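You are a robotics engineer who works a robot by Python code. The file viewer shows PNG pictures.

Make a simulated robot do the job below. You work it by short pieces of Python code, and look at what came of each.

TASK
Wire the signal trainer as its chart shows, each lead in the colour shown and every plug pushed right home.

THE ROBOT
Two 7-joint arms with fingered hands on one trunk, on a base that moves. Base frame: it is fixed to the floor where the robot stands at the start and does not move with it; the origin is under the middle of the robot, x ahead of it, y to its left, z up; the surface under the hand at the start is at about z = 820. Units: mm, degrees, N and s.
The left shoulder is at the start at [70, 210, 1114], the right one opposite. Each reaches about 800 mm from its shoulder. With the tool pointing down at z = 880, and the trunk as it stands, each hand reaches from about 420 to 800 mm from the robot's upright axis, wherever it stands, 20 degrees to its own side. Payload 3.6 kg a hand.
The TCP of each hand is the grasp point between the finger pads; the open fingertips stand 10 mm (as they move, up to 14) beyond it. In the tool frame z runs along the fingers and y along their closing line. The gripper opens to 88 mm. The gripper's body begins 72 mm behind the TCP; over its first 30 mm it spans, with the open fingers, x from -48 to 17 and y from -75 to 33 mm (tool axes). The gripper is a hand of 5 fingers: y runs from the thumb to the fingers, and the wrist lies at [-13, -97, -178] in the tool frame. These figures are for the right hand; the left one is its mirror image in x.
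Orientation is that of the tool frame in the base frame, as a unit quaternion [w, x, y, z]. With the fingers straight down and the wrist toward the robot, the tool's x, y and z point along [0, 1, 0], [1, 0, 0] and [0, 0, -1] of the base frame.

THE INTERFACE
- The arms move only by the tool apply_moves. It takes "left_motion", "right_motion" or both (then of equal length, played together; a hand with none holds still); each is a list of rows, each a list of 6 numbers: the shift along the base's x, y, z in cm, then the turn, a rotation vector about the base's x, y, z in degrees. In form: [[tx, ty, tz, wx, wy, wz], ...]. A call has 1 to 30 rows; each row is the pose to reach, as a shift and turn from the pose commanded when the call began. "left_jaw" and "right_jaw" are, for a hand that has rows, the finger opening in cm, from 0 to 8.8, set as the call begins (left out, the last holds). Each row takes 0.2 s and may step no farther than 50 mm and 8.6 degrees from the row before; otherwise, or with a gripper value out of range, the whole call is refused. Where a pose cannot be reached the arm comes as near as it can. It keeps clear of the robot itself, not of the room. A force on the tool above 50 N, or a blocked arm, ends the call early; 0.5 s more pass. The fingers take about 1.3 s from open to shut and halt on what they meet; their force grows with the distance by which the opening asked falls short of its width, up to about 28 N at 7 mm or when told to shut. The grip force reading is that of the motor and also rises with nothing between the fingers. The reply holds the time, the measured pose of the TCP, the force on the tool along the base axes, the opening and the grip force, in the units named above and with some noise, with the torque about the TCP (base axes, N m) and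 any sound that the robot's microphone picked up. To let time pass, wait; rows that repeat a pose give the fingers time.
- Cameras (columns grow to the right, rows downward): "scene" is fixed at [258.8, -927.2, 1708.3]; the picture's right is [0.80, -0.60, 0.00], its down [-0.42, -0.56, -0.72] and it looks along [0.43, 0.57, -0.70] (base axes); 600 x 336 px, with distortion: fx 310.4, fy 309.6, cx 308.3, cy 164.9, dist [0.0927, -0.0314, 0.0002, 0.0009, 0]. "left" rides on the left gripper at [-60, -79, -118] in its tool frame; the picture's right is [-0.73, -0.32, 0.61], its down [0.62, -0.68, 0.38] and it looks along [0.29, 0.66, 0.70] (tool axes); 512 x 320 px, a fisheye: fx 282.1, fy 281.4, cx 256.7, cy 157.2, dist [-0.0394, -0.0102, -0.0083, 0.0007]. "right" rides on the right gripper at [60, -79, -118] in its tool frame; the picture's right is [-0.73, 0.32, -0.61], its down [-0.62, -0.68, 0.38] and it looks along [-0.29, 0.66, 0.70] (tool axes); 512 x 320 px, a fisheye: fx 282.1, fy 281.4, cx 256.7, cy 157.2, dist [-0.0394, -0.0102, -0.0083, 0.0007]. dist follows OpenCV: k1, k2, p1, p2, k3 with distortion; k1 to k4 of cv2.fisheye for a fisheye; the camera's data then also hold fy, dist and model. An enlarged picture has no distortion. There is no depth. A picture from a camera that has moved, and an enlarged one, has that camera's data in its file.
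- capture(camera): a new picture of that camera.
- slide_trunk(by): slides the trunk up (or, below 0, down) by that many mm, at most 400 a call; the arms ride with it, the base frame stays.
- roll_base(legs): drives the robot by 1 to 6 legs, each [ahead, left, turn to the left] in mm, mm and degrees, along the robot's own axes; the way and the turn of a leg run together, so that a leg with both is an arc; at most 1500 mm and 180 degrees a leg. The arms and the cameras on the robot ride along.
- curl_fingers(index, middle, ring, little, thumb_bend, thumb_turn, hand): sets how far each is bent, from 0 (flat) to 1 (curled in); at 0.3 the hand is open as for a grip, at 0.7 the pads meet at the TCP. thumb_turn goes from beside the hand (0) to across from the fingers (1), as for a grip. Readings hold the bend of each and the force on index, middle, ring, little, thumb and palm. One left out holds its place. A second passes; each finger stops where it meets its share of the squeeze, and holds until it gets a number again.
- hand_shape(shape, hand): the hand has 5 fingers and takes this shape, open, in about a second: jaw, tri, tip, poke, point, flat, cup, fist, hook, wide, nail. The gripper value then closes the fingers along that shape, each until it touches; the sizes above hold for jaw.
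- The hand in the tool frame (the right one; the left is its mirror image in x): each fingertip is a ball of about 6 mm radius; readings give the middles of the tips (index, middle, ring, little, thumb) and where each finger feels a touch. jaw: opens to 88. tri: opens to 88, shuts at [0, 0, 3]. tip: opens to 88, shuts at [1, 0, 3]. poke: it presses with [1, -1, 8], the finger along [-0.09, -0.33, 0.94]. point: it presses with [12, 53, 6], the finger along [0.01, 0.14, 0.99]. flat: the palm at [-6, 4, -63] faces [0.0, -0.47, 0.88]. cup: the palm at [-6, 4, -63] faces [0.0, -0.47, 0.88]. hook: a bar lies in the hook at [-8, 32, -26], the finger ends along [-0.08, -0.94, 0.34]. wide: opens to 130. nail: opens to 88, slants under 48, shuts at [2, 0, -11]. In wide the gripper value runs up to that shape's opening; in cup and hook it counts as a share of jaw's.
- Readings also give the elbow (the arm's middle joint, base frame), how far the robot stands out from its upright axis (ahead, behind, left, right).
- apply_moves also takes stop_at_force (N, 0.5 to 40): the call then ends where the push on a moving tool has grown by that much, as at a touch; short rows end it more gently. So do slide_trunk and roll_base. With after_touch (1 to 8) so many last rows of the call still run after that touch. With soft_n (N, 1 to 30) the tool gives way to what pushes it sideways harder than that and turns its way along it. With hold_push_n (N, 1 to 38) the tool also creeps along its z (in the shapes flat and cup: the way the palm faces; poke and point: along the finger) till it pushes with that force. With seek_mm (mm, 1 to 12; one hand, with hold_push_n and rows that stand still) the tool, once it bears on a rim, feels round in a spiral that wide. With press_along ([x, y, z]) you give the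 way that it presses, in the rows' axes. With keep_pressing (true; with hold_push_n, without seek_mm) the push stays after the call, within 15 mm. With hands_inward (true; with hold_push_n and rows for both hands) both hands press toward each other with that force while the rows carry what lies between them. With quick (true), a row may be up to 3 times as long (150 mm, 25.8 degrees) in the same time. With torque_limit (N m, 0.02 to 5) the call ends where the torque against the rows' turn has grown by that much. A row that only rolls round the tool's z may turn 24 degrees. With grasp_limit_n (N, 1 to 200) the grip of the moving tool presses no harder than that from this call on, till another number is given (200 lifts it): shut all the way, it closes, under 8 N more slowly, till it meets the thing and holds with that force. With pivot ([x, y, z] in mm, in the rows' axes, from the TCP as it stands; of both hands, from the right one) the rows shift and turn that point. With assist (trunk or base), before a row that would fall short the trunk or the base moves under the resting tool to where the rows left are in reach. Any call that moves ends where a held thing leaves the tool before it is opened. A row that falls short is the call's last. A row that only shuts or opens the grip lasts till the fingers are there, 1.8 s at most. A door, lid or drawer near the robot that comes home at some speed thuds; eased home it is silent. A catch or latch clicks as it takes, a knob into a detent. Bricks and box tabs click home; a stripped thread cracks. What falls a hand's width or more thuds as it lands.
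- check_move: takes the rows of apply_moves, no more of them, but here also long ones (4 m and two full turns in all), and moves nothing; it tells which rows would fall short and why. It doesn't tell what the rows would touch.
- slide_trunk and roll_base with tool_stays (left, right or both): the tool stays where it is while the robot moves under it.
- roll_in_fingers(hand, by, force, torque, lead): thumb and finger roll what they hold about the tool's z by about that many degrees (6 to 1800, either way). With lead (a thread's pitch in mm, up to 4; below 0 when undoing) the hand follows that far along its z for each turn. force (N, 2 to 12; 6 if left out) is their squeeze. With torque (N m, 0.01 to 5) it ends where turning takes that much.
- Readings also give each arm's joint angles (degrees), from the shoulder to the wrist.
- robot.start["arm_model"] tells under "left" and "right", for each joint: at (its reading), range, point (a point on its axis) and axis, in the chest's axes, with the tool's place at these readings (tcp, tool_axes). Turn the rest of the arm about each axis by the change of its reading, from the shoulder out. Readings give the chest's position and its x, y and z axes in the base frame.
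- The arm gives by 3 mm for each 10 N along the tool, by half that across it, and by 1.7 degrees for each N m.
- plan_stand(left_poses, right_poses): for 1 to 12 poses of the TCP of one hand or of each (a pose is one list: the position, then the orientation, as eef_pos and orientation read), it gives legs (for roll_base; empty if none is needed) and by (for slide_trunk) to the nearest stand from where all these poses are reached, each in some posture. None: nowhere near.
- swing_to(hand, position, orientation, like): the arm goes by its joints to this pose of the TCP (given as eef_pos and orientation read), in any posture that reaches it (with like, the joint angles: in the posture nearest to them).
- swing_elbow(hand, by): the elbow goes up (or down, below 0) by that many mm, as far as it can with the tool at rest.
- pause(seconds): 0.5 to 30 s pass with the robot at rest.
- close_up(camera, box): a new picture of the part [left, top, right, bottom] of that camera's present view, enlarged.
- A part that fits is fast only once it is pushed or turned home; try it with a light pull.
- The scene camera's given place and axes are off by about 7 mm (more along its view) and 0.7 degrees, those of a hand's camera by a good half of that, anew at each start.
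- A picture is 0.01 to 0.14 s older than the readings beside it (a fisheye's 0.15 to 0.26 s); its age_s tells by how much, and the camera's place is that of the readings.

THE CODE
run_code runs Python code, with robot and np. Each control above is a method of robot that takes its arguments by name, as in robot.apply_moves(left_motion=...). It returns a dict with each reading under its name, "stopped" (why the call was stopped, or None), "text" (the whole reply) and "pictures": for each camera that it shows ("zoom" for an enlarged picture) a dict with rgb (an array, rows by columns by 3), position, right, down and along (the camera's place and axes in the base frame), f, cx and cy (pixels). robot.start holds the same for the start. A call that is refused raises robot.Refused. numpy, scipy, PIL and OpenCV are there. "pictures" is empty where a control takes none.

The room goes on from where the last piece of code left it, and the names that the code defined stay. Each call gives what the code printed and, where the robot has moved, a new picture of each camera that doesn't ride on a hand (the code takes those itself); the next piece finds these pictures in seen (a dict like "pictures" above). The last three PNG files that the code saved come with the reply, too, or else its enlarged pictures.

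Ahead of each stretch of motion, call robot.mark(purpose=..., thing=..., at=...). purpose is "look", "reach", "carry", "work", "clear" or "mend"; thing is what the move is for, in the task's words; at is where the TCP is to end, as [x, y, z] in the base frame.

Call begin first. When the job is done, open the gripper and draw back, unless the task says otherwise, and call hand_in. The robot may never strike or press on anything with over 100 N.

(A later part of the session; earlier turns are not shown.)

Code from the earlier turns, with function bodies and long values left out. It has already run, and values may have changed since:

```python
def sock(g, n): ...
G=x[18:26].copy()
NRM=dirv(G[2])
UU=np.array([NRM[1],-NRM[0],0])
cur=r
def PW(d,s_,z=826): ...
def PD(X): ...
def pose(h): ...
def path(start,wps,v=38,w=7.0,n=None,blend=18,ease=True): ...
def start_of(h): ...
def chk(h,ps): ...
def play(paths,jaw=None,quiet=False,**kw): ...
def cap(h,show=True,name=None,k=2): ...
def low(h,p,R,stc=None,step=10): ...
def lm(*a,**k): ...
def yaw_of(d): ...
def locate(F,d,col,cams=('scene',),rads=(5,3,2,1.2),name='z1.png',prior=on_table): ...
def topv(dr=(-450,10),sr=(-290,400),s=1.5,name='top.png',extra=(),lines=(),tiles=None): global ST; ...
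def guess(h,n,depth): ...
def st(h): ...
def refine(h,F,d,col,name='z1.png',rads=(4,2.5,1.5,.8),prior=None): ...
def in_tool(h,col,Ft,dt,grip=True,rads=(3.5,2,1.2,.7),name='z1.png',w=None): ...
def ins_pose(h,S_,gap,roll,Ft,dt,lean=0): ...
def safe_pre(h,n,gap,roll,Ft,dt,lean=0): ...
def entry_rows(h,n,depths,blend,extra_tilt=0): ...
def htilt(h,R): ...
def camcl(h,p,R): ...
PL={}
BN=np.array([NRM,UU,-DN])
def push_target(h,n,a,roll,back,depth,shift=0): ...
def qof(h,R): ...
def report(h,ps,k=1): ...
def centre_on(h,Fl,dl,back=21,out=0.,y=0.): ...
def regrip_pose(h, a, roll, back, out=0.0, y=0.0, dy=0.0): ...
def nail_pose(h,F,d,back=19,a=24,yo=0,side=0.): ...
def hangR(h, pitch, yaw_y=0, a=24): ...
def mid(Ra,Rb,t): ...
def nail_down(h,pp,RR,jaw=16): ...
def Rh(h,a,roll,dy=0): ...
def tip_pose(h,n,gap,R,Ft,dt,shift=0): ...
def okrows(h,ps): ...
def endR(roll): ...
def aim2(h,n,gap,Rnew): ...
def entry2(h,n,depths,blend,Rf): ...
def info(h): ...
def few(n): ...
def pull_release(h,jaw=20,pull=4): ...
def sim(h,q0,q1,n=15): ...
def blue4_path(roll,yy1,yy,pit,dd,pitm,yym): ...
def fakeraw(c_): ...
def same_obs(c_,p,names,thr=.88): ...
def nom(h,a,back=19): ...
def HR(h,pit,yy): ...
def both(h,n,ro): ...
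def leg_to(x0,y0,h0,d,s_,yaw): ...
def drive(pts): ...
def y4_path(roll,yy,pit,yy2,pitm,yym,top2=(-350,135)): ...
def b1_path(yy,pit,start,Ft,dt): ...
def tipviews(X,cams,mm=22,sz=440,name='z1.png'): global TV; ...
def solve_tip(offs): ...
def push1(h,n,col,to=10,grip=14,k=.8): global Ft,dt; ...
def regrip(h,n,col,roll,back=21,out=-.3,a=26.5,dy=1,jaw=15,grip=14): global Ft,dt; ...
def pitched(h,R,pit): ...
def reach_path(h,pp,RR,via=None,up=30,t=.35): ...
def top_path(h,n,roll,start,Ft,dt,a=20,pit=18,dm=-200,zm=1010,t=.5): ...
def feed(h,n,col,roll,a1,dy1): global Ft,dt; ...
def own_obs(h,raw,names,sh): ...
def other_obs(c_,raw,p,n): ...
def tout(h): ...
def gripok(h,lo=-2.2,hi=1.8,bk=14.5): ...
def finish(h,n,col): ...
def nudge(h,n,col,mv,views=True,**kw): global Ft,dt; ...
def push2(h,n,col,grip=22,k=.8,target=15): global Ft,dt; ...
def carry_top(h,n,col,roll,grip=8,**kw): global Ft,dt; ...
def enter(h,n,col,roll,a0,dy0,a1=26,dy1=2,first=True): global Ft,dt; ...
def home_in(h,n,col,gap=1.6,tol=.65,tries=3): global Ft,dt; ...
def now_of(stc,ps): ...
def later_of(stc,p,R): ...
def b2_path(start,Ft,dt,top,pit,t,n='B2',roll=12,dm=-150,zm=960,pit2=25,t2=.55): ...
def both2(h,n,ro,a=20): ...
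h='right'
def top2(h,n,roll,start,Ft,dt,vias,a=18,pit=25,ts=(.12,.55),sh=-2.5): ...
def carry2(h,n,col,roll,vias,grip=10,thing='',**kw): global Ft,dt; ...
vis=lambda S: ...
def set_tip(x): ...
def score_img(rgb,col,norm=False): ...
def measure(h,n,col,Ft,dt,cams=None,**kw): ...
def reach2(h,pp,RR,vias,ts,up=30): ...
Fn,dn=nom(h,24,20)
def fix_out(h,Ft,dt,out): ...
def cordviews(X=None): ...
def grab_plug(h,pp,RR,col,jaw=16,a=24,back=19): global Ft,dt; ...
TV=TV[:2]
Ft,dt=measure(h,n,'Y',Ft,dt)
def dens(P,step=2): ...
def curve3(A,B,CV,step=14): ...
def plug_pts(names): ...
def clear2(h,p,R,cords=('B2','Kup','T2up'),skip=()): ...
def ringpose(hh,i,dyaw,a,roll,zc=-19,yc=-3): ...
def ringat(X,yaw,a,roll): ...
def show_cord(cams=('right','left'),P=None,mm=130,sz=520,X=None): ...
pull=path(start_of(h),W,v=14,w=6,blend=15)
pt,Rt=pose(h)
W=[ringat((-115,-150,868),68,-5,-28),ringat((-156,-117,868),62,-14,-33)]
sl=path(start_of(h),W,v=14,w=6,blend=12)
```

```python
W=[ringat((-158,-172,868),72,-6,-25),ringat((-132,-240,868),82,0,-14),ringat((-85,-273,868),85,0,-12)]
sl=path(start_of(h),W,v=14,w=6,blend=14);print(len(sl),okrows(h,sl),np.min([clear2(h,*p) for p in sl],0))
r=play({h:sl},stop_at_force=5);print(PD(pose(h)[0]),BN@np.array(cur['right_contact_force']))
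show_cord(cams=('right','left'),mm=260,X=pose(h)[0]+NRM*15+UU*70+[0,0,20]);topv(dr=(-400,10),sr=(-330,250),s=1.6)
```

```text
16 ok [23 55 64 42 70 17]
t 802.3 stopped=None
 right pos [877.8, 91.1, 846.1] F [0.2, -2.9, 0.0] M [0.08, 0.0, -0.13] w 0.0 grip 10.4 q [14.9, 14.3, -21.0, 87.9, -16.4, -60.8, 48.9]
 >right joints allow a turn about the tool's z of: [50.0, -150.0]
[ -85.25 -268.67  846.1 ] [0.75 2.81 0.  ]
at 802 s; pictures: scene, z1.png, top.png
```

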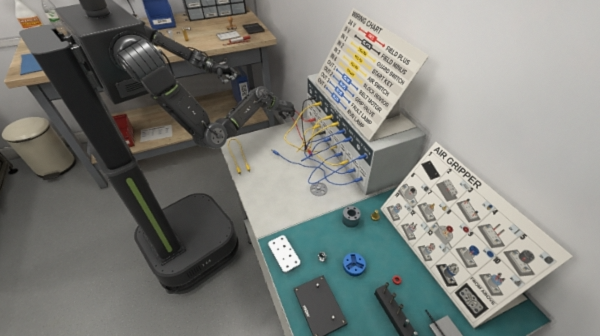

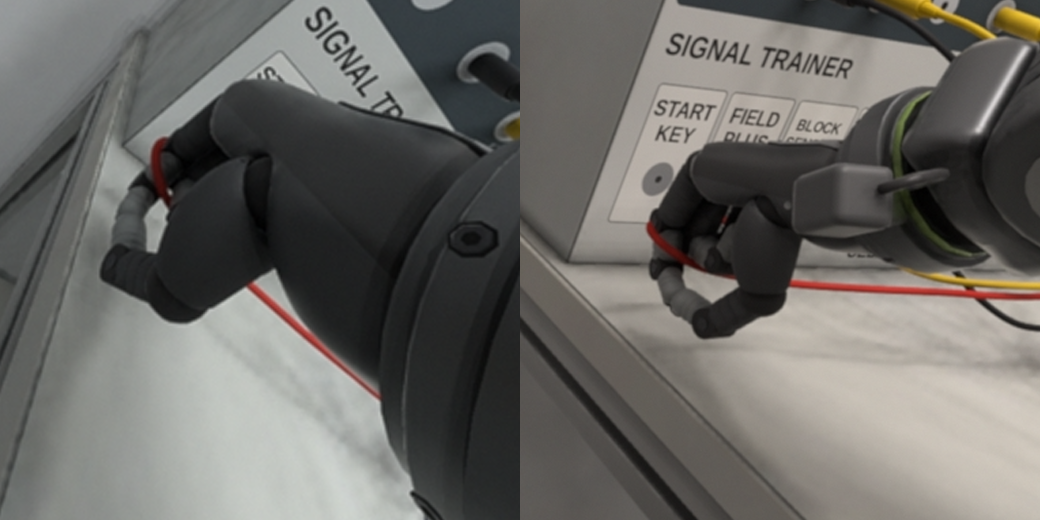

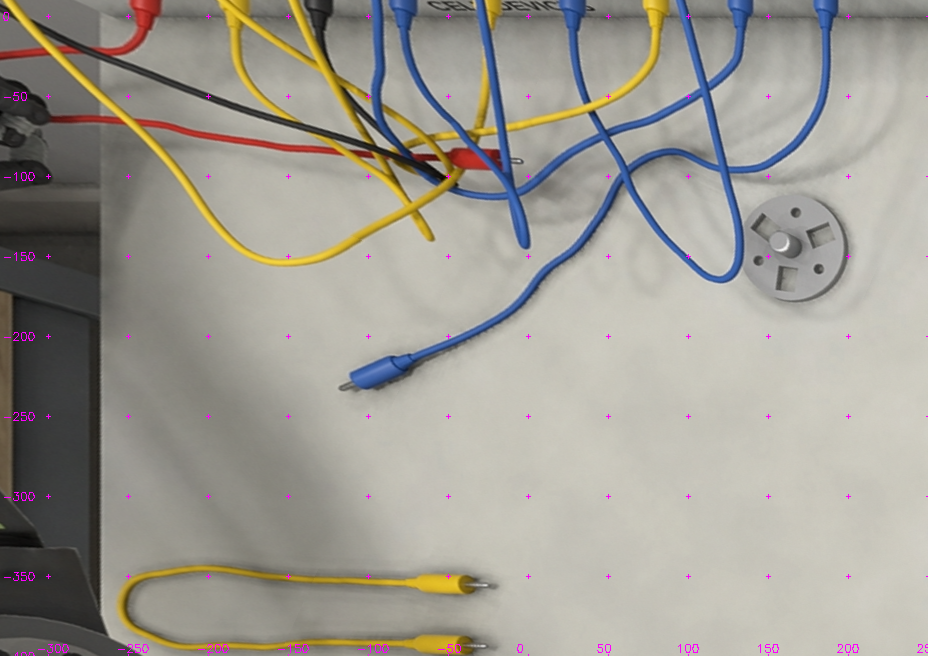

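```python
W=[ringat((-140,-238,870),80,0,-12),ringat((-195,-178,870),68,0,-14),ringat((-240,-108,870),60,-4,-20)]
sl=path(start_of(h),W,v=16,w=6,blend=14);print(len(sl),okrows(h,sl),np.min([clear2(h,*p) for p in sl],0))
r=play({h:sl},stop_at_force=6.5);print(PD(pose(h)[0]),BN@np.array(cur['right_contact_force']))
show_cord(cams=('right','left'),mm=260,X=pose(h)[0]+NRM*65+UU*10+[0,0,20]);topv(dr=(-400,10),sr=(-330,250),s=1.6)
```

```text
16 ok [30 62 65 92 91 50]
t 812.0 stopped=None
 right pos [694.6, -41.0, 848.0] F [5.3, 0.7, -0.8] M [-0.01, 0.13, 0.02] w 0.0 grip 10.1 q [-20.8, 12.5, -5.4, 117.6, -41.8, -68.8, 63.8]
 >right joints allow a turn about the tool's z of: [40.0, -270.0]
[-240.13 -104.28  848.  ] [ 5.07 -1.69 -0.8 ]
at 812 s; pictures: scene, z1.png, top.png
```

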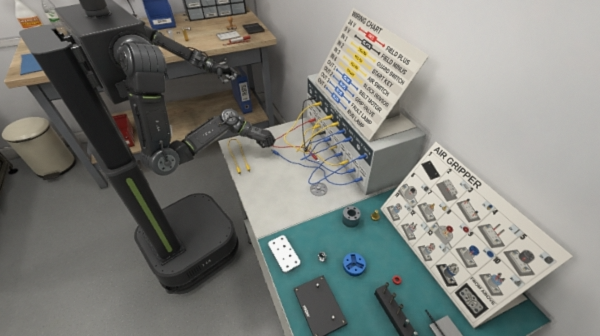

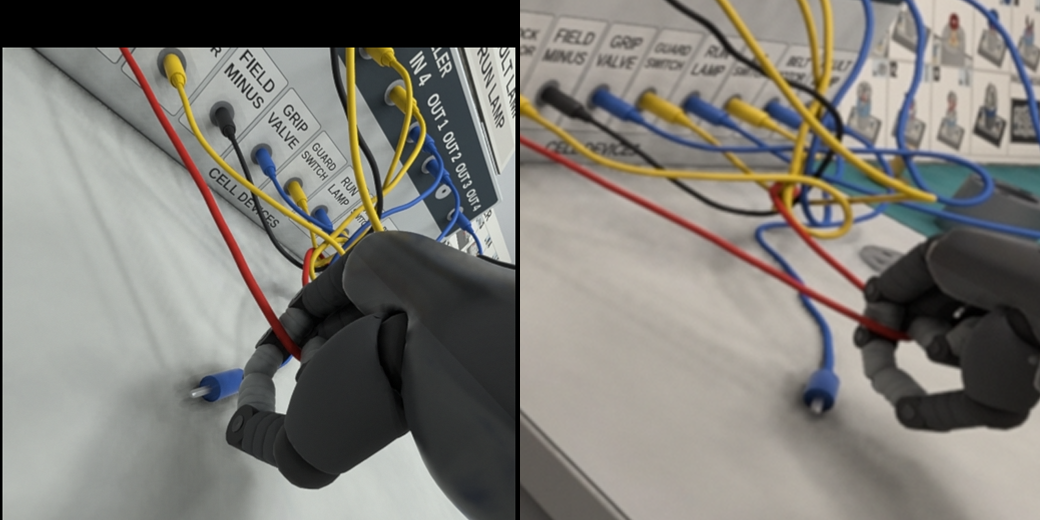

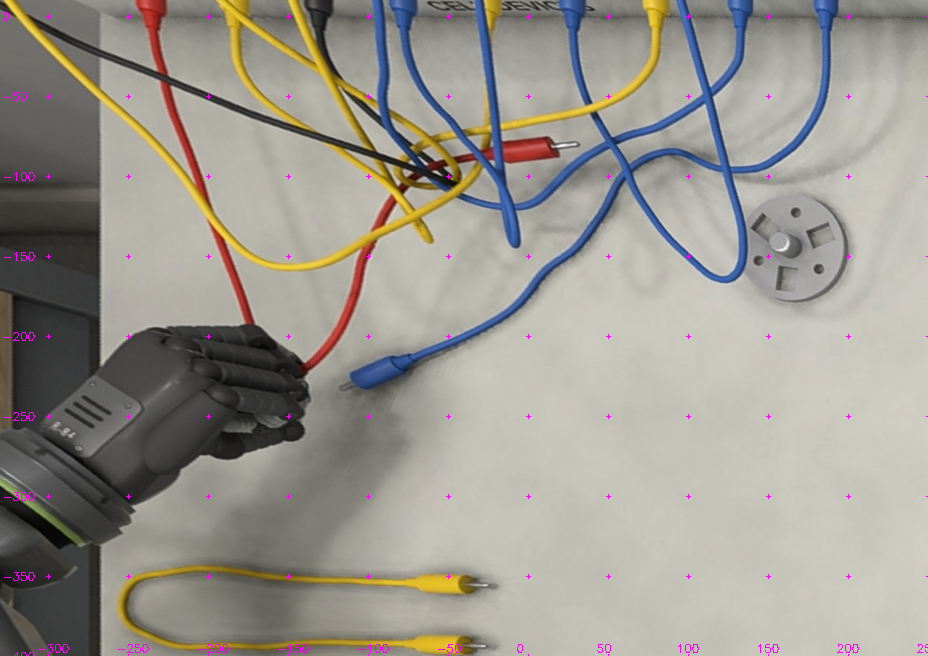

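```python
W=[ringat((-240,-178,872),70,0,-14),ringat((-215,-258,872),82,4,-6),ringat((-160,-322,872),90,8,0)]
sl=path(start_of(h),W,v=16,w=6,blend=14);print(len(sl),okrows(h,sl),np.min([clear2(h,*p) for p in sl],0))
r=play({h:sl},stop_at_force=7.5);print(PD(pose(h)[0]),BN@np.array(cur['right_contact_force']))
CV=cordviews(PW(-135,-60,850));topv(dr=(-400,10),sr=(-330,250),s=1.6)
```

```text
17 ok [ 31 135 140  98 126  55]
t 822.4 stopped=None
 right pos [808.7, 160.0, 850.0] F [-0.2, -0.6, 1.5] M [0.02, 0.0, 0.01] w 0.0 grip 9.4 q [9.4, 12.1, -21.5, 100.0, -3.6, -71.0, 43.7]
 >right joints allow a turn about the tool's z of: [20.0, -160.0]
[-166.14 -323.24  850.  ] [-0.08  0.63  1.5 ]
at 823 s; pictures: scene, scene_z.png, left_z.png, top.png
```

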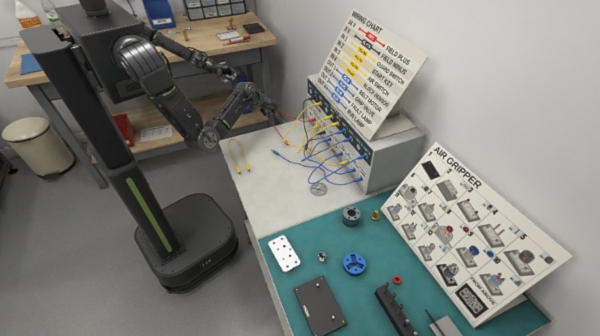

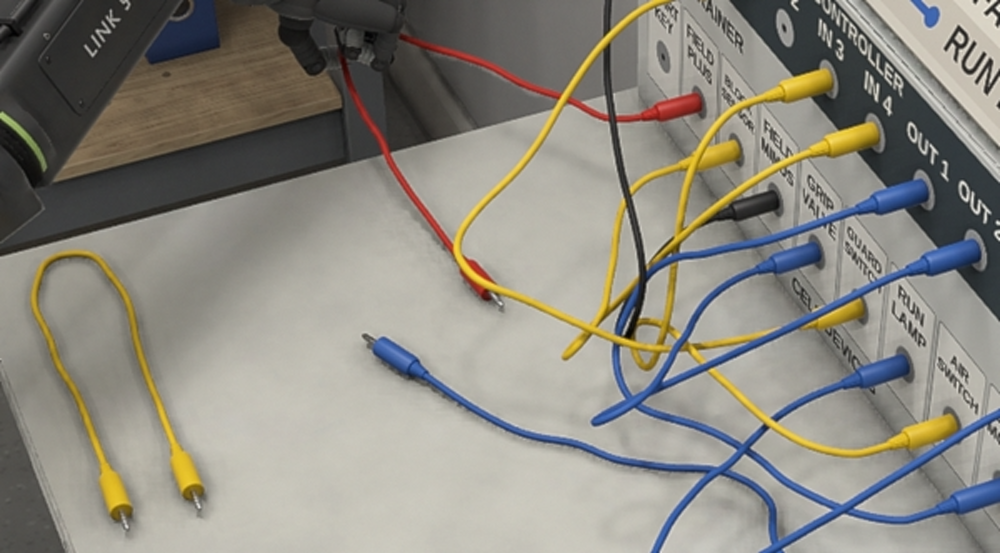

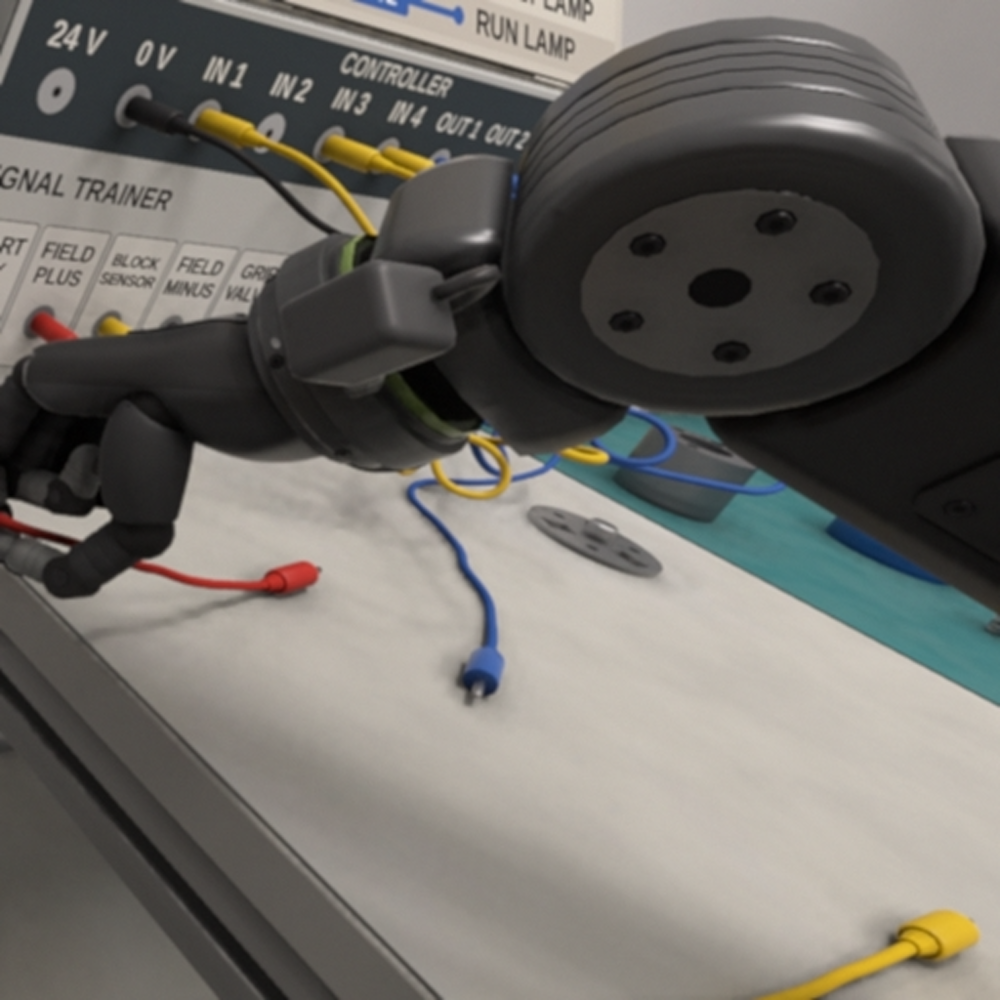

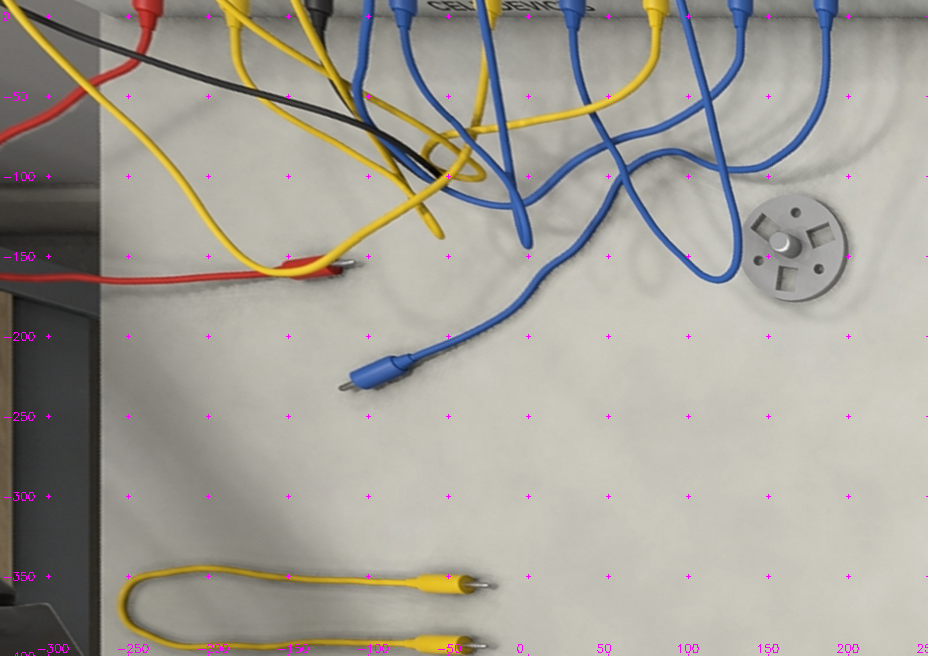

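```python
p0,R0=start_of(h)
robot.mark(purpose='clear',thing='red cord',at=[float(v) for v in p0+NRM*14+UU*22+[0,0,85]])
ps=[(p0+NRM*a+UU*b+[0,0,c],R0) for a,b,c in ((2,2,0),(6,6,1),(10,10,4),(13,13,14),(14,15,32),(14,18,58),(14,22,80),(14,23,85))]
r=play({h:ps},jaw={h:40});cap('left');topv(dr=(-400,10),sr=(-330,250),s=1.6)
```

```text
t 824.7 stopped=None
 right pos [818.7, 136.8, 935.5] F [-0.7, -1.1, -0.6] M [0.02, 0.01, 0.05] w 39.9 grip 0.1 q [26.0, 34.3, -38.7, 110.1, 15.5, -81.3, 62.2]
 >right joints allow a turn about the tool's z of: [0.0, -170.0]
at 825 s; pictures: scene, left.png, top.png
```

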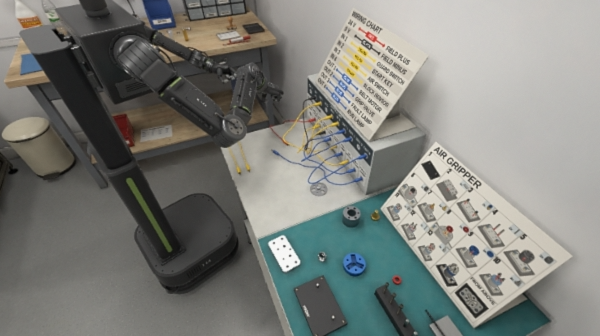

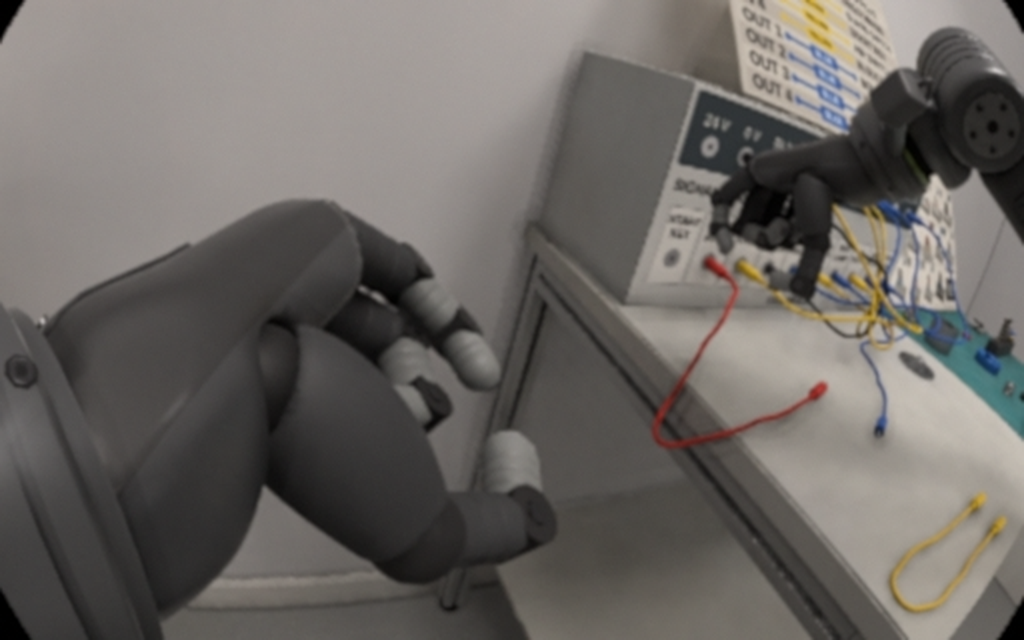

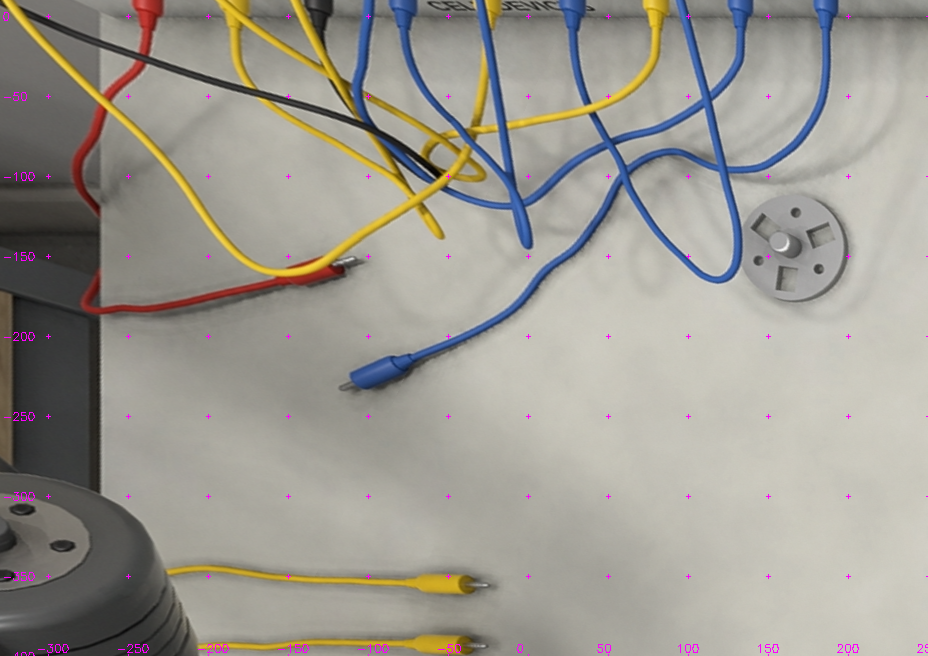

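```python
F,d=locate(*PL['blue9'],'B',cams=('scene','left'),name=None);PL['blue9']=(F,d)
pp,RR=nail_pose(h,F,d,19.5,24,4);p0,R0=start_of(h)
ps=path((p0,R0),[(PW(-215,-170,935),mid(R0,RR,.6)),(pp+[0,0,75]-NRM*6,RR),(pp+[0,0,26],RR)],w=8);t_=okrows(h,ps);print(len(ps),t_,np.min([clear2(h,*p) for p in ps],0))
v2=[(-230,-60,960),(-225,100,1045)]
a_,pre=top2(h,'T8',12,(pp+[0,0,21],RR),Fn,dn,v2,a=19,pit=25)
t2=okrows(h,(ps[1::2]+[(pp,RR)]+a_+[(pre[0]+NRM*29,pre[1])])[-30:]);print(len(a_),t2)
if t_=='ok' and t2=='ok':
    robot.mark(purpose='reach',thing='free plug of the blue FAULT LAMP lead',at=[float(v) for v in pp])
    r=play({h:ps+[ps[-1]]},jaw={h:16})
    F,d,i_=refine(h,F,d,'B');print(PD(F))
```

```text
F [707.75 -42.71 825.52] panel [-226.89 -105.08  825.52] yaw 101.1 pitch 1.2 {'n': [47, 42], 'inl': 75, 'med': 0.77}
10 ok [ 29 123 106  26  56  -3]
20 row 27 (row 27: joint 1 at its end (1 is at the shoulder); short by 15.0 mm and 0.0 degrees
at 825 s; pictures: scene, 3768_zoom.png, 3770_zoom.png
```

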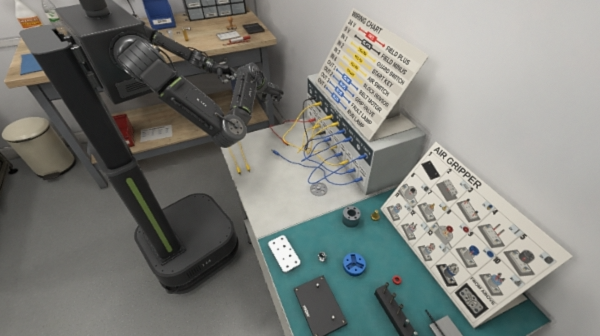

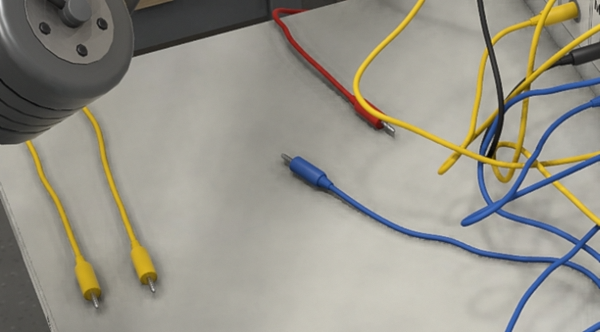

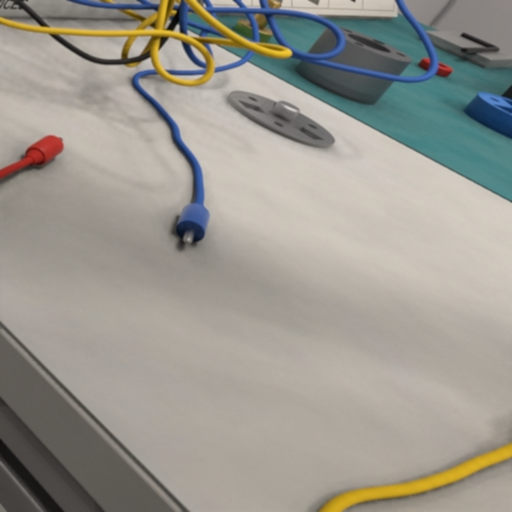

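```python
for v2,kw in (([(-230,-60,960),(-225,100,1045)],dict(pit=25,ts=(.12,.55))),([(-230,-60,950),(-200,110,1020)],dict(pit=35,ts=(.3,.8))),([(-230,-60,950),(-200,110,1020)],dict(pit=10,ts=(.1,.4))),([(-230,-60,950),(-200,110,1020)],dict(pit=45,ts=(.1,.5))),([(-215,-20,950),(-170,140,1020)],dict(pit=25,ts=(.4,.95)))):
  for roll in (12,4):
    a_,pre=top2(h,'T8',roll,(pp+[0,0,21],RR),Fn,dn,v2,a=19,**kw)
    print(kw,roll,len(a_),okrows(h,(ps[1::2]+[(pp,RR)]+a_+[(pre[0]+NRM*29,pre[1])])[-30:]))
print(chk(h,(ps[1::2]+[(pp,RR)]+a_+[(pre[0]+NRM*29,pre[1])])[-30:])[:600])
print(low(h,pre[0]+NRM*29,pre[1]))
```

```text
{'pit': 25, 'ts': (0.12, 0.55)} 12 20 row 27 (row 27: joint 1 at its end (1 is at the shoulder); short by 15.0 mm and 0.0 degrees
{'pit': 25, 'ts': (0.12, 0.55)} 4 20 ok
{'pit': 35, 'ts': (0.3, 0.8)} 12 21 ok
{'pit': 35, 'ts': (0.3, 0.8)} 4 21 ok
{'pit': 10, 'ts': (0.1, 0.4)} 12 20 row 27 (row 27: joint 1 at its end (1 is at the shoulder); short by 14.0 mm and 0.0 degrees
{'pit': 10, 'ts': (0.1, 0.4)} 4 20 row 22, 23, 24, 25, 26, 27 (row 22: joint 2, 5 at its end (1 is at the shoulder); short by 6.0 mm and 4.0 degr
{'pit': 45, 'ts': (0.1, 0.5)} 12 22 row 29 (row 29: joint 1 at its end (1 is at the shoulder); short by 15.0 mm and 0.0 degrees
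{'pit': 45, 'ts': (0.1, 0.5)} 4 23 row 30 (row 30: joint 1 at its end (1 is at the shoulder); short by 14.0 mm and 0.0 degrees
{'pit': 25, 'ts': (0.4, 0.95)} 12 21 ok
{'pit': 25, 'ts': (0.4, 0.95)} 4 21 row 11 (row 11: joint 1 at its end (1 is at the shoulder); short by 17.0 mm and 7.0 degrees
right hand would fall short: row 11 (row 11: joint 1 at its end (1 is at the shoulder); short by 17.0 mm and 7.0 degrees; another posture of the arm reaches the last pose; with assist the robot looks for a place from which the rows are in reach)
right fingertips at the last pose, as now bent (base frame): [[860.0, -386.0, 991.0], [848.0, -356.0, 1018.0], [833.0, -350.0, 1020.0], [823.0, -348.0, 1022.0], [870.0, -334.0, 995.0]]
(np.float64(29.126129245725565), array([ 69.36,  14.24,  82.66,  52.95, -78.05, -51.87,  51.51]), array([ 340.55, -312.77,  -97.6 ]), array([ 481.48, -568.25, -120.75]))
at 825 s; pictures: scene
```

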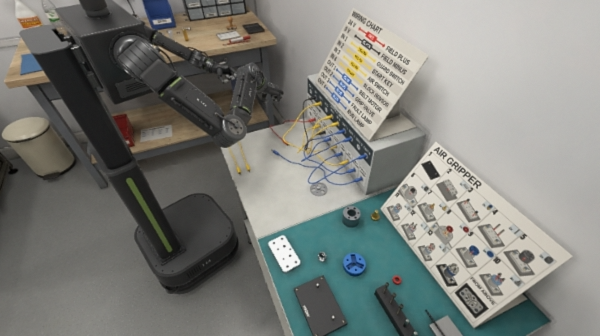

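```python
ps=path((p0,R0),[(PW(-235,-170,925),mid(R0,RR,.6)),(pp+[0,0,65]-NRM*14,RR),(pp+[0,0,26],RR)],w=8);assert okrows(h,ps)=='ok'
robot.mark(purpose='reach',thing='free plug of the blue FAULT LAMP lead',at=[float(v) for v in pp])
r=play({h:ps+[ps[-1]]},jaw={h:16})
F,d,i_=refine(h,F,d,'B');print(PD(F))
```

```text
t 827.3 stopped=None
 right pos [712.5, -59.6, 844.5] F [0.0, 0.0, 0.6] M [0.01, 0.05, 0.01] w 15.6 grip 0.1 q [-6.8, 73.2, -30.2, 96.2, 109.2, -20.8, -20.7]
 >right joints allow a turn about the tool's z of: [0.0, -70.0]
moved by [-2.05  0.31 -0.15] yaw 101.1 -> 102.9 pitch 0.1 {'n': [26], 'inl': 26, 'med': 0.23}
[-228.96 -105.    825.38]
at 827 s; pictures: scene, z1.png
```

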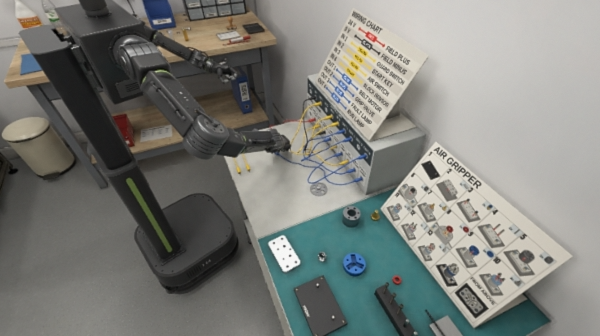

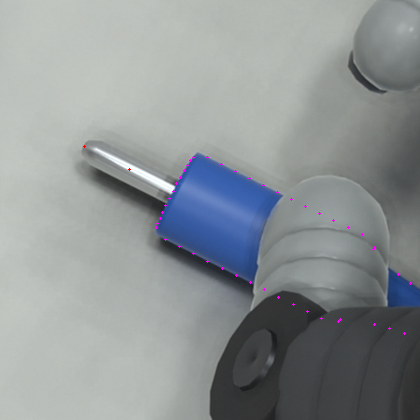

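```python
pp,RR=nail_pose(h,F,d,20,25,4)
ok=grab_plug(h,pp,RR,'B',a=25,back=20);print(ok)
if ok:
  n='T8'
  for v2,kw in (([(-235,-60,950),(-225,100,1045)],dict(pit=25,ts=(.12,.55))),([(-235,-60,950),(-210,110,1040)],dict(pit=35,ts=(.3,.8))),([(-235,-60,950),(-210,110,1040)],dict(pit=25,ts=(.2,.7))),([(-235,-40,950),(-190,140,1030)],dict(pit=25,ts=(.4,.95)))):
    for roll in (12,6):
      a_,pre=top2(h,'T8',roll,start_of(h),Ft,dt,v2,a=19,**kw);ext=[tip_pose(h,n,2,Rh(h,11,roll,3),*nom(h,11),BN.T@[-4,0,0]),tip_pose(h,n,-20,Rh(h,20,roll,2),*nom(h,20,16),BN.T@[-4,0,0])]
      print(kw,roll,len(a_),okrows(h,(a_+ext)[-30:]))
```

```text
tips [7.5, 29.7, 30.9, 31.7, 7.7] [[-1.0, 9.7, -5.5], None, None, None, [-2.1, -16.2, -6.0]] False [0.2, -0.2, 2.2]
t 832.0 F(n,q,y) [ 0.   2.8 -0.1] ff [5.1, 5.8] grip 4.6 [[3.3, 8.3, -10.5], [2.4, -11.4, -11.9]] [[1.1, 4.9, -9.8], [0.4, -8.5, -10.0]] [] 
tips [7.9, 8.7]
t 833.2 F(n,q,y) [0.8 0.  0.7] ff [3.0, 3.0] grip 2.8 [[3.0, 9.6, -9.8], [1.9, -11.6, -11.4]] [[2.0, 5.3, -8.9], [1.6, -7.3, -9.6]] [] 
hand cam: tilt 23.9 back 18.2 out 1.7 y -0.5 dy -1.7 {'n': [28], 'inl': 28, 'med': 0.08}
True
{'pit': 25, 'ts': (0.12, 0.55)} 12 20 ok
{'pit': 25, 'ts': (0.12, 0.55)} 6 20 ok
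{'pit': 35, 'ts': (0.3, 0.8)} 12 21 ok
{'pit': 35, 'ts': (0.3, 0.8)} 6 21 ok
{'pit': 25, 'ts': (0.2, 0.7)} 12 20 ok
{'pit': 25, 'ts': (0.2, 0.7)} 6 20 ok
{'pit': 25, 'ts': (0.4, 0.95)} 12 21 ok
{'pit': 25, 'ts': (0.4, 0.95)} 6 21 ok
at 833 s; pictures: scene, z1.png
```

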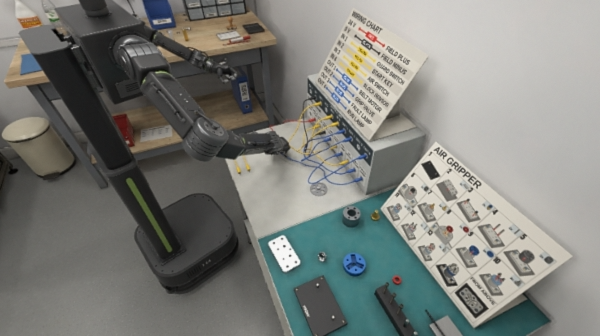

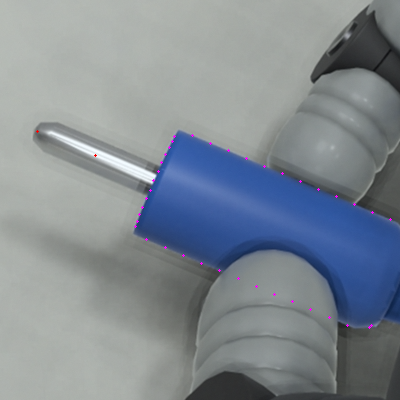

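```python
roll=12;CAMS=('right',);BNORM=True
carry2(h,n,'B',roll,[(-255,-65,945),(-220,110,1040)],grip=10,thing='blue lead plug to OUT3',a=19,pit=30,ts=(.25,.75))
tipviews(sock(G,n)-NRM*5,('scene','left','right'),mm=36,sz=400,name='z2.png');print([np.round(J,1) for J in TV])
```

```text
20 ok 29
t 838.7 stopped=None
 right pos [840.9, -354.5, 979.5] F [-0.8, -0.7, 0.8] M [0.0, -0.06, 0.01] w 5.2 grip 4.9 q [33.2, 63.4, -22.0, 62.2, 37.5, -76.6, 101.9]
 >right_touch: [[2.6, 4.1, -9.5], -, -, -, [1.9, -7.1, -9.8]]
 >right joints allow a turn about the tool's z of: [30.0, -60.0]
t 838.7 F(n,q,y) [-0.7 -1.   0.7] ff [4.4, 4.4] grip 4.9 [[3.1, 7.9, -10.1], [2.5, -11.2, -12.0]] [[2.6, 4.1, -9.5], [1.9, -7.1, -9.8]] [] 
hand cam: tilt 18.4 back 19.0 out 3.4 y -1.0 dy 2.1 {'n': [24], 'inl': 23, 'med': 0.37}
right T8 0.89(-0.0,-0.1) B8 0.84(0.0,0.2)
T8 tip(n,right,up) [-8.9  3.  -3.2] sd 2.0 dir 1.8 1.2 | tilt 17.4 back 18.9 out 3.2 y -1.0 dy 1.7 | shift [-3.   1.4 -1. ] [18] [2] med 0.14
hand tilt/dy [18.9  0.2] cam 22 q [33.2, 63.4, -22.0, 62.2, 37.5, -76.6, 101.9]
[array([[ 9.6,  5.7,  1.3],
       [-3. ,  6.7, -8.4]]), array([[-11.4,   6. ,   6.9],
       [ -3.8,   1.2, -10.7]]), array([[-9.9,  5.4,  1. ],
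       [-5.2, -9. , -4. ]])]
at 839 s; pictures: scene, z1.png, z2.png
```

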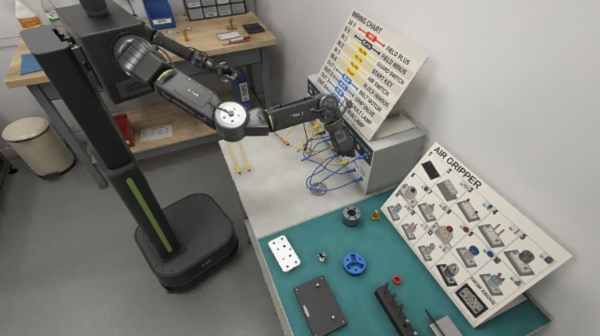

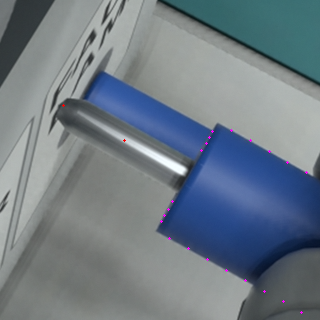

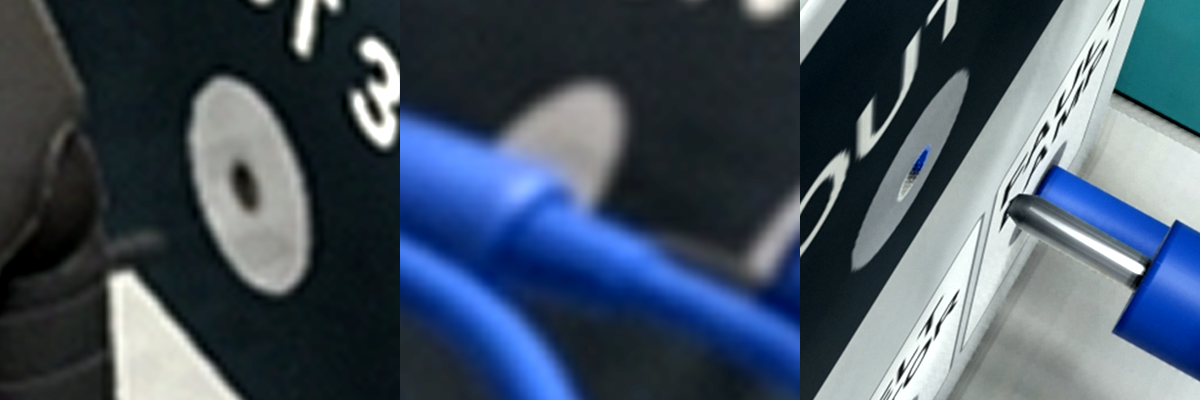

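```python
TV=[TV[0],TV[2]];x=solve_tip([(-80,53),(94,34)]);set_tip(x)
robot.mark(purpose='work',thing='push the blue plug into OUT3',at=[float(v) for v in tip_pose(h,n,-13.5,Rh(h,20,roll,1),Ft,dt)[0]])
tg=aim2(h,n,2.4,Rh(h,19,roll,1.5));r=play({h:path(start_of(h),[tg],v=5,w=3,n=3)+[tg]},quiet=True);st(h)
Ft,dt=measure(h,n,'B',Ft,dt,name='z2.png');tipviews(sock(G,n)-NRM*3,('scene','left','right'),mm=26,sz=400);print([np.round(J,1) for J in TV])
```

```text
tip-hole (n,right,up) [-8.8  1.8 -1.7] res [ 3. -1.  2.  3.]
t 839.6 F(n,q,y) [-0.4  0.8  0.1] ff [4.4, 4.5] grip 4.6 [[3.1, 7.9, -10.1], [2.5, -11.2, -12.0]] [[2.1, 4.3, -9.0], [1.7, -6.3, -10.3]] [] 
T8 tip(n,right,up) [-5.7  1.2  0.9] sd 1.9 dir 0.8 0.6 | tilt 18.2 back 19.1 out 2.9 y -0.6 dy 2.0 | shift [-4.9 -0.5 -0.6] [23] [2] med 0.17
[array([[ 13.3,   8. ,   1.8],
       [ -4.2,   9.3, -11.6]]), array([[-15.7,   8.3,   9.6],
       [ -5.2,   1.6, -14.8]]), array([[-13.6,   7.6,   1.5],
       [ -7.3, -12.4,  -5.4]])]
at 840 s; pictures: scene, z2.png, z1.png
```

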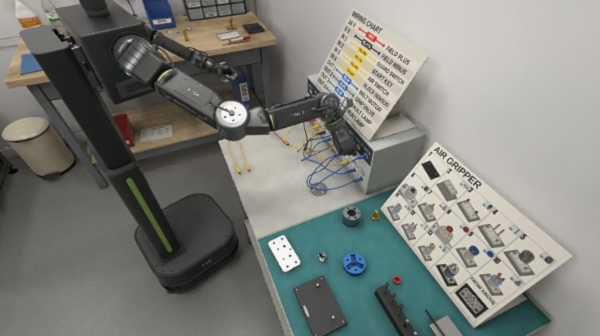

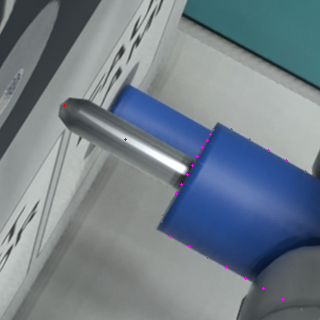

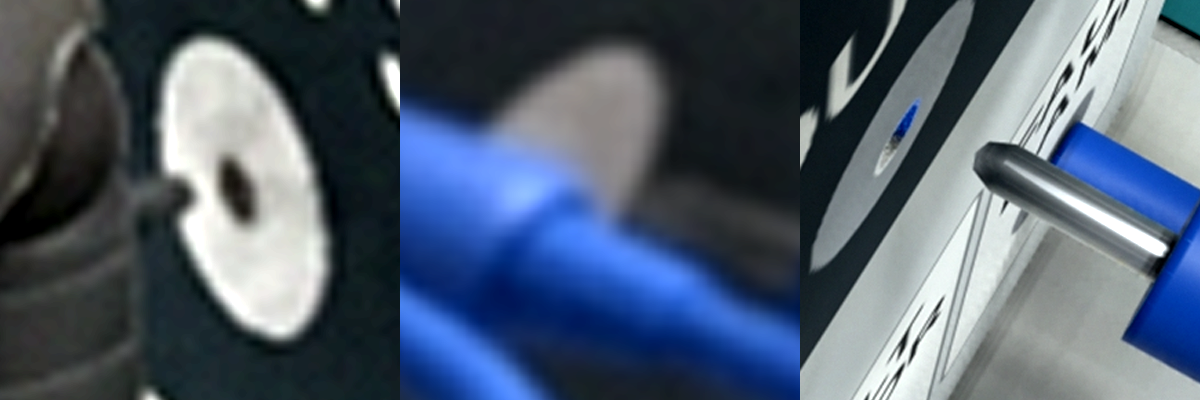

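```python
TV=[TV[0],TV[2]];x=solve_tip([(-44,1),(81,18)])
p0,R0=start_of(h);mv=BN.T@np.array([-1.8-x[0],-x[1],-x[2]*.85]);r=play({h:[(p0+mv*.8,R0),(p0+mv,R0),(p0+mv,R0)]},quiet=True);st(h)
Ft,dt=measure(h,n,'B',Ft,dt,name=None);tipviews(sock(G,n)-NRM*3,('scene','right'),mm=24,sz=500);print([np.round(J,1) for J in TV])
```

```text
tip-hole (n,right,up) [-4.8  1.   2.3] res [-8.  1. -5. -7.]
t 840.2 F(n,q,y) [-0.1 -0.2  0.1] ff [4.4, 4.4] grip 4.4 [[3.1, 7.9, -10.1], [2.5, -11.2, -12.0]] [[2.0, 4.5, -8.4], [2.1, -7.0, -10.2]] [] 
T8 tip(n,right,up) [-2.3  0.6 -0.3] sd 2.0 dir 0.7 1.3 | tilt 17.7 back 19.0 out 2.8 y -0.4 dy 1.7 | shift [-5.6  1.   0. ] [18] [2] med 0.13
[array([[ 18. ,  10.8,   2.4],
       [ -5.7,  12.6, -15.7]]), array([[-18.4,   9.9,   2.7],
       [ -9.9, -16.8,  -7.4]])]
at 840 s; pictures: scene, z1.png
```

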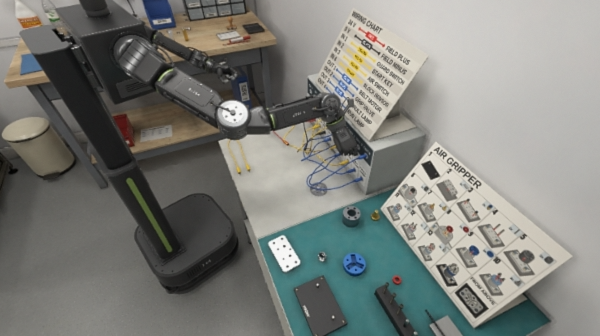

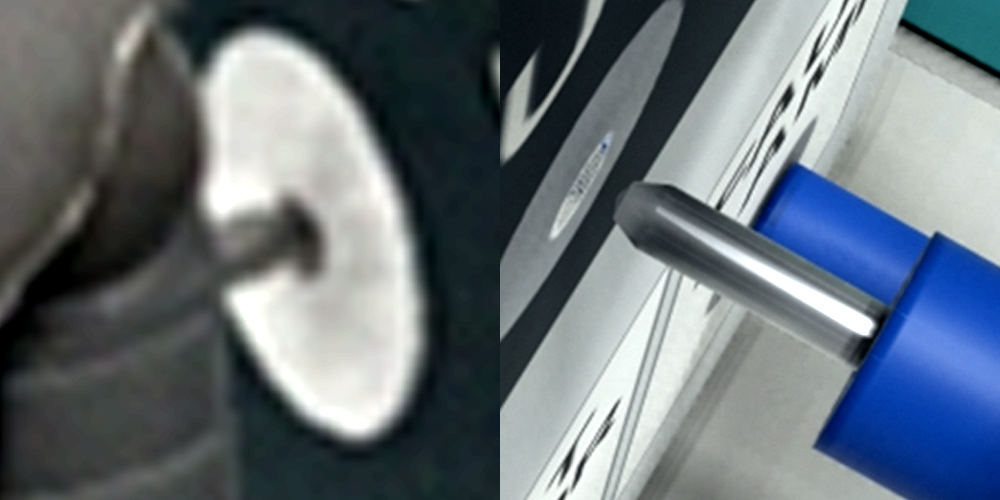

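```python
x=solve_tip([(-20,0),(37,17)]);x[2]*=.6;set_tip(x)
r=play({h:entry2(h,n,[-.9,.4,1.6,2.7,3.6,4.6,4.8],[0,0,0,.35,.75,1.0,1.0],Rh(h,20,roll,1.5))},stop_at_force=2.5,quiet=True);st(h)
Ft,dt=guess(h,n,3.2);Ft,dt=measure(h,n,'B',Ft,dt,inhole=True);gripok(h)
```

```text
tip-hole (n,right,up) [-1.7  0.1  0.6] res [-7.  1. -4. -6.]
t 842.1 F(n,q,y) [-2.2  0.5  0.9] ff [5.1, 4.3] grip 4.2 [[3.1, 7.9, -10.1], [2.4, -11.9, -11.3]] [[2.1, 3.7, -8.4], [0.5, -5.9, -10.5]] [] 
T8 tip(n,right,up) [ 2.9  0.1 -0. ] sd 0.4 dir 1.0 -1.2 | tilt 20.7 back 17.7 out 2.5 y -0.6 dy 2.5 | shift [-4.4 -1.   1.1] [21] [2] med 0.41
out by touch 1.5, blended 1.8 CHECK GRIP
at 842 s; pictures: scene, z1.png
```

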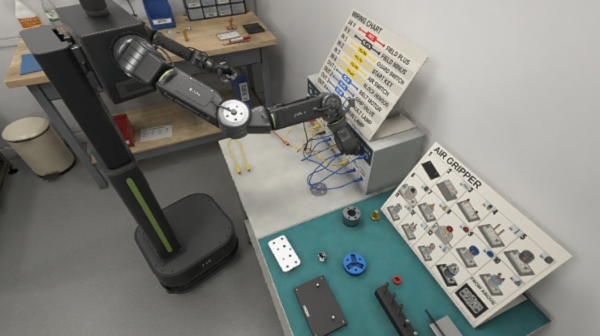

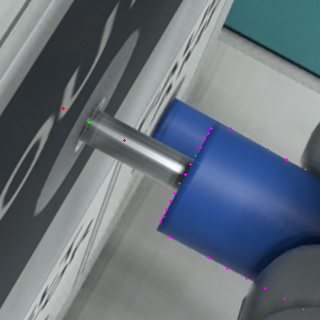

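```python
push1(h,n,'B',10.5,13,.8);gripok(h);info(h)
```

```text
t 843.8 F(n,q,y) [-6.2 -0.5  2. ] ff [12.8, 11.6] grip 13.1 [[3.6, 7.9, -10.4], [0.2, -10.1, -12.2]] [[4.3, 5.2, -6.0], [-0.4, -6.3, -8.6]] [] 
T8 tip(n,right,up) [ 8.  -0.2 -0. ] sd 0.9 dir -1.7 -0.5 | tilt 20.7 back 16.7 out 3.1 y 0.0 dy 0.1 | shift [-4.4 -0.6  0.4] [21] [0] med 0.40
out by touch 3.3, blended 3.2 CHECK GRIP
hand tilt/dy [19.8  1.7] cam 6 q [40.2, 59.3, -23.6, 54.5, 34.3, -74.1, 97.4]
at 844 s; pictures: scene, z1.png
```

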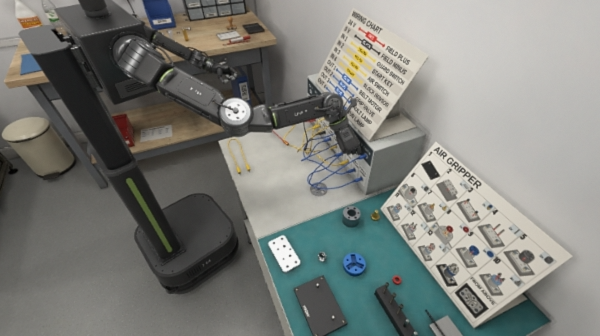

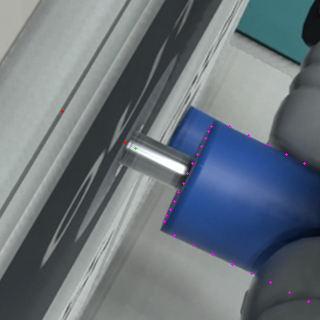

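```python
regrip(h,n,'B',12,back=21,out=.6,a=21,dy=1);gripok(h)
```

```text
T8 tip(n,right,up) [ 6.8 -0.3  1. ] sd 0.6 dir -3.4 10.7 | tilt 11.2 back 18.4 out 2.9 y 0.8 dy -4.3 | shift [-3.5 -0.6 -1.9] [22] [1] med 0.78
t 847.9 F(n,q,y) [-0.5 -0.  -0.8] ff [11.3, 12.1] grip 13.7 [[3.8, 6.5, -11.0], [2.4, -10.9, -11.8]] [[4.3, 4.0, -11.6], [1.9, -7.5, -12.7]] [] 
T8 tip(n,right,up) [ 7.8 -0.5  0.4] sd 0.5 dir -5.0 3.5 | tilt 18.7 back 21.5 out -3.2 y 0.1 dy -4.4 | shift [-4.4 -0.3 -0.6] [25] [1] med 0.14
out by touch -1.7, blended -2.2
at 848 s; pictures: scene, z2.png, z1.png
```

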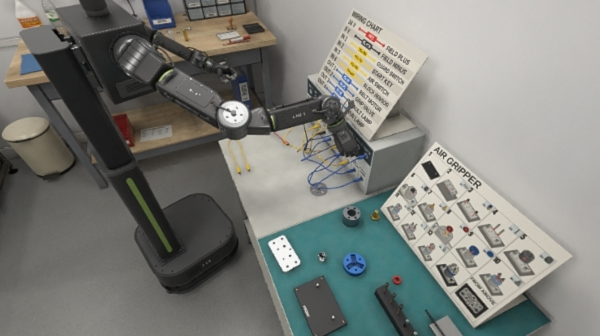

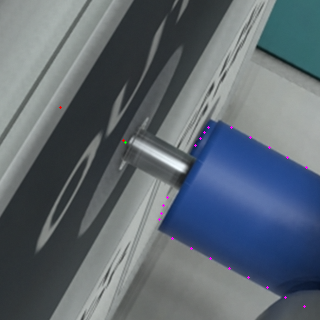

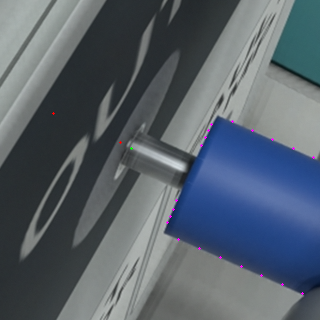

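```python
for BNORM in (False,True):
    F_,d_=measure(h,n,'B',Ft,dt,inhole=True,name=None);in_tool(h,'B',F_,d_,rads=(2,1.2,.7),name='z2.png')
Ft,dt=measure(h,n,'B',Ft,dt,inhole=True,name=None);info(h);print(cur['right_touch'],cur['right_finger forces'])
```

```text
T8 tip(n,right,up) [ 7.6 -0.5  0.4] sd 0.5 dir -5.1 3.7 | tilt 18.5 back 21.4 out -2.2 y 0.9 dy -4.5 | shift [-4.6 -0.8  0.5] [24] [1] med 0.18
hand cam: tilt 18.9 back 21.6 out -2.7 y 0.2 dy -4.1 {'n': [28], 'inl': 28, 'med': 0.16}
T8 tip(n,right,up) [ 7.7 -0.5  0.4] sd 0.5 dir -5.1 3.6 | tilt 18.6 back 21.5 out -3.1 y 0.2 dy -4.5 | shift [-4.5 -0.4 -0.5] [24] [1] med 0.17
hand cam: tilt 18.6 back 21.6 out -3.1 y -0.0 dy -4.2 {'n': [28], 'inl': 27, 'med': 0.24}
T8 tip(n,right,up) [ 7.7 -0.5  0.4] sd 0.5 dir -5.1 3.7 | tilt 18.5 back 21.5 out -3.0 y 0.2 dy -4.6 | shift [-4.5 -0.4 -0.5] [24] [1] med 0.16
hand tilt/dy [21.   1.2] cam 13 q [36.1, 60.7, -22.3, 57.8, 35.2, -73.2, 100.3]
[[4.3, 4.0, -11.6], None, None, None, [1.9, -7.5, -12.7]] [11.3, 0.1, 0.0, 0.0, 12.1, 0.0]
at 848 s; pictures: z2.png
```

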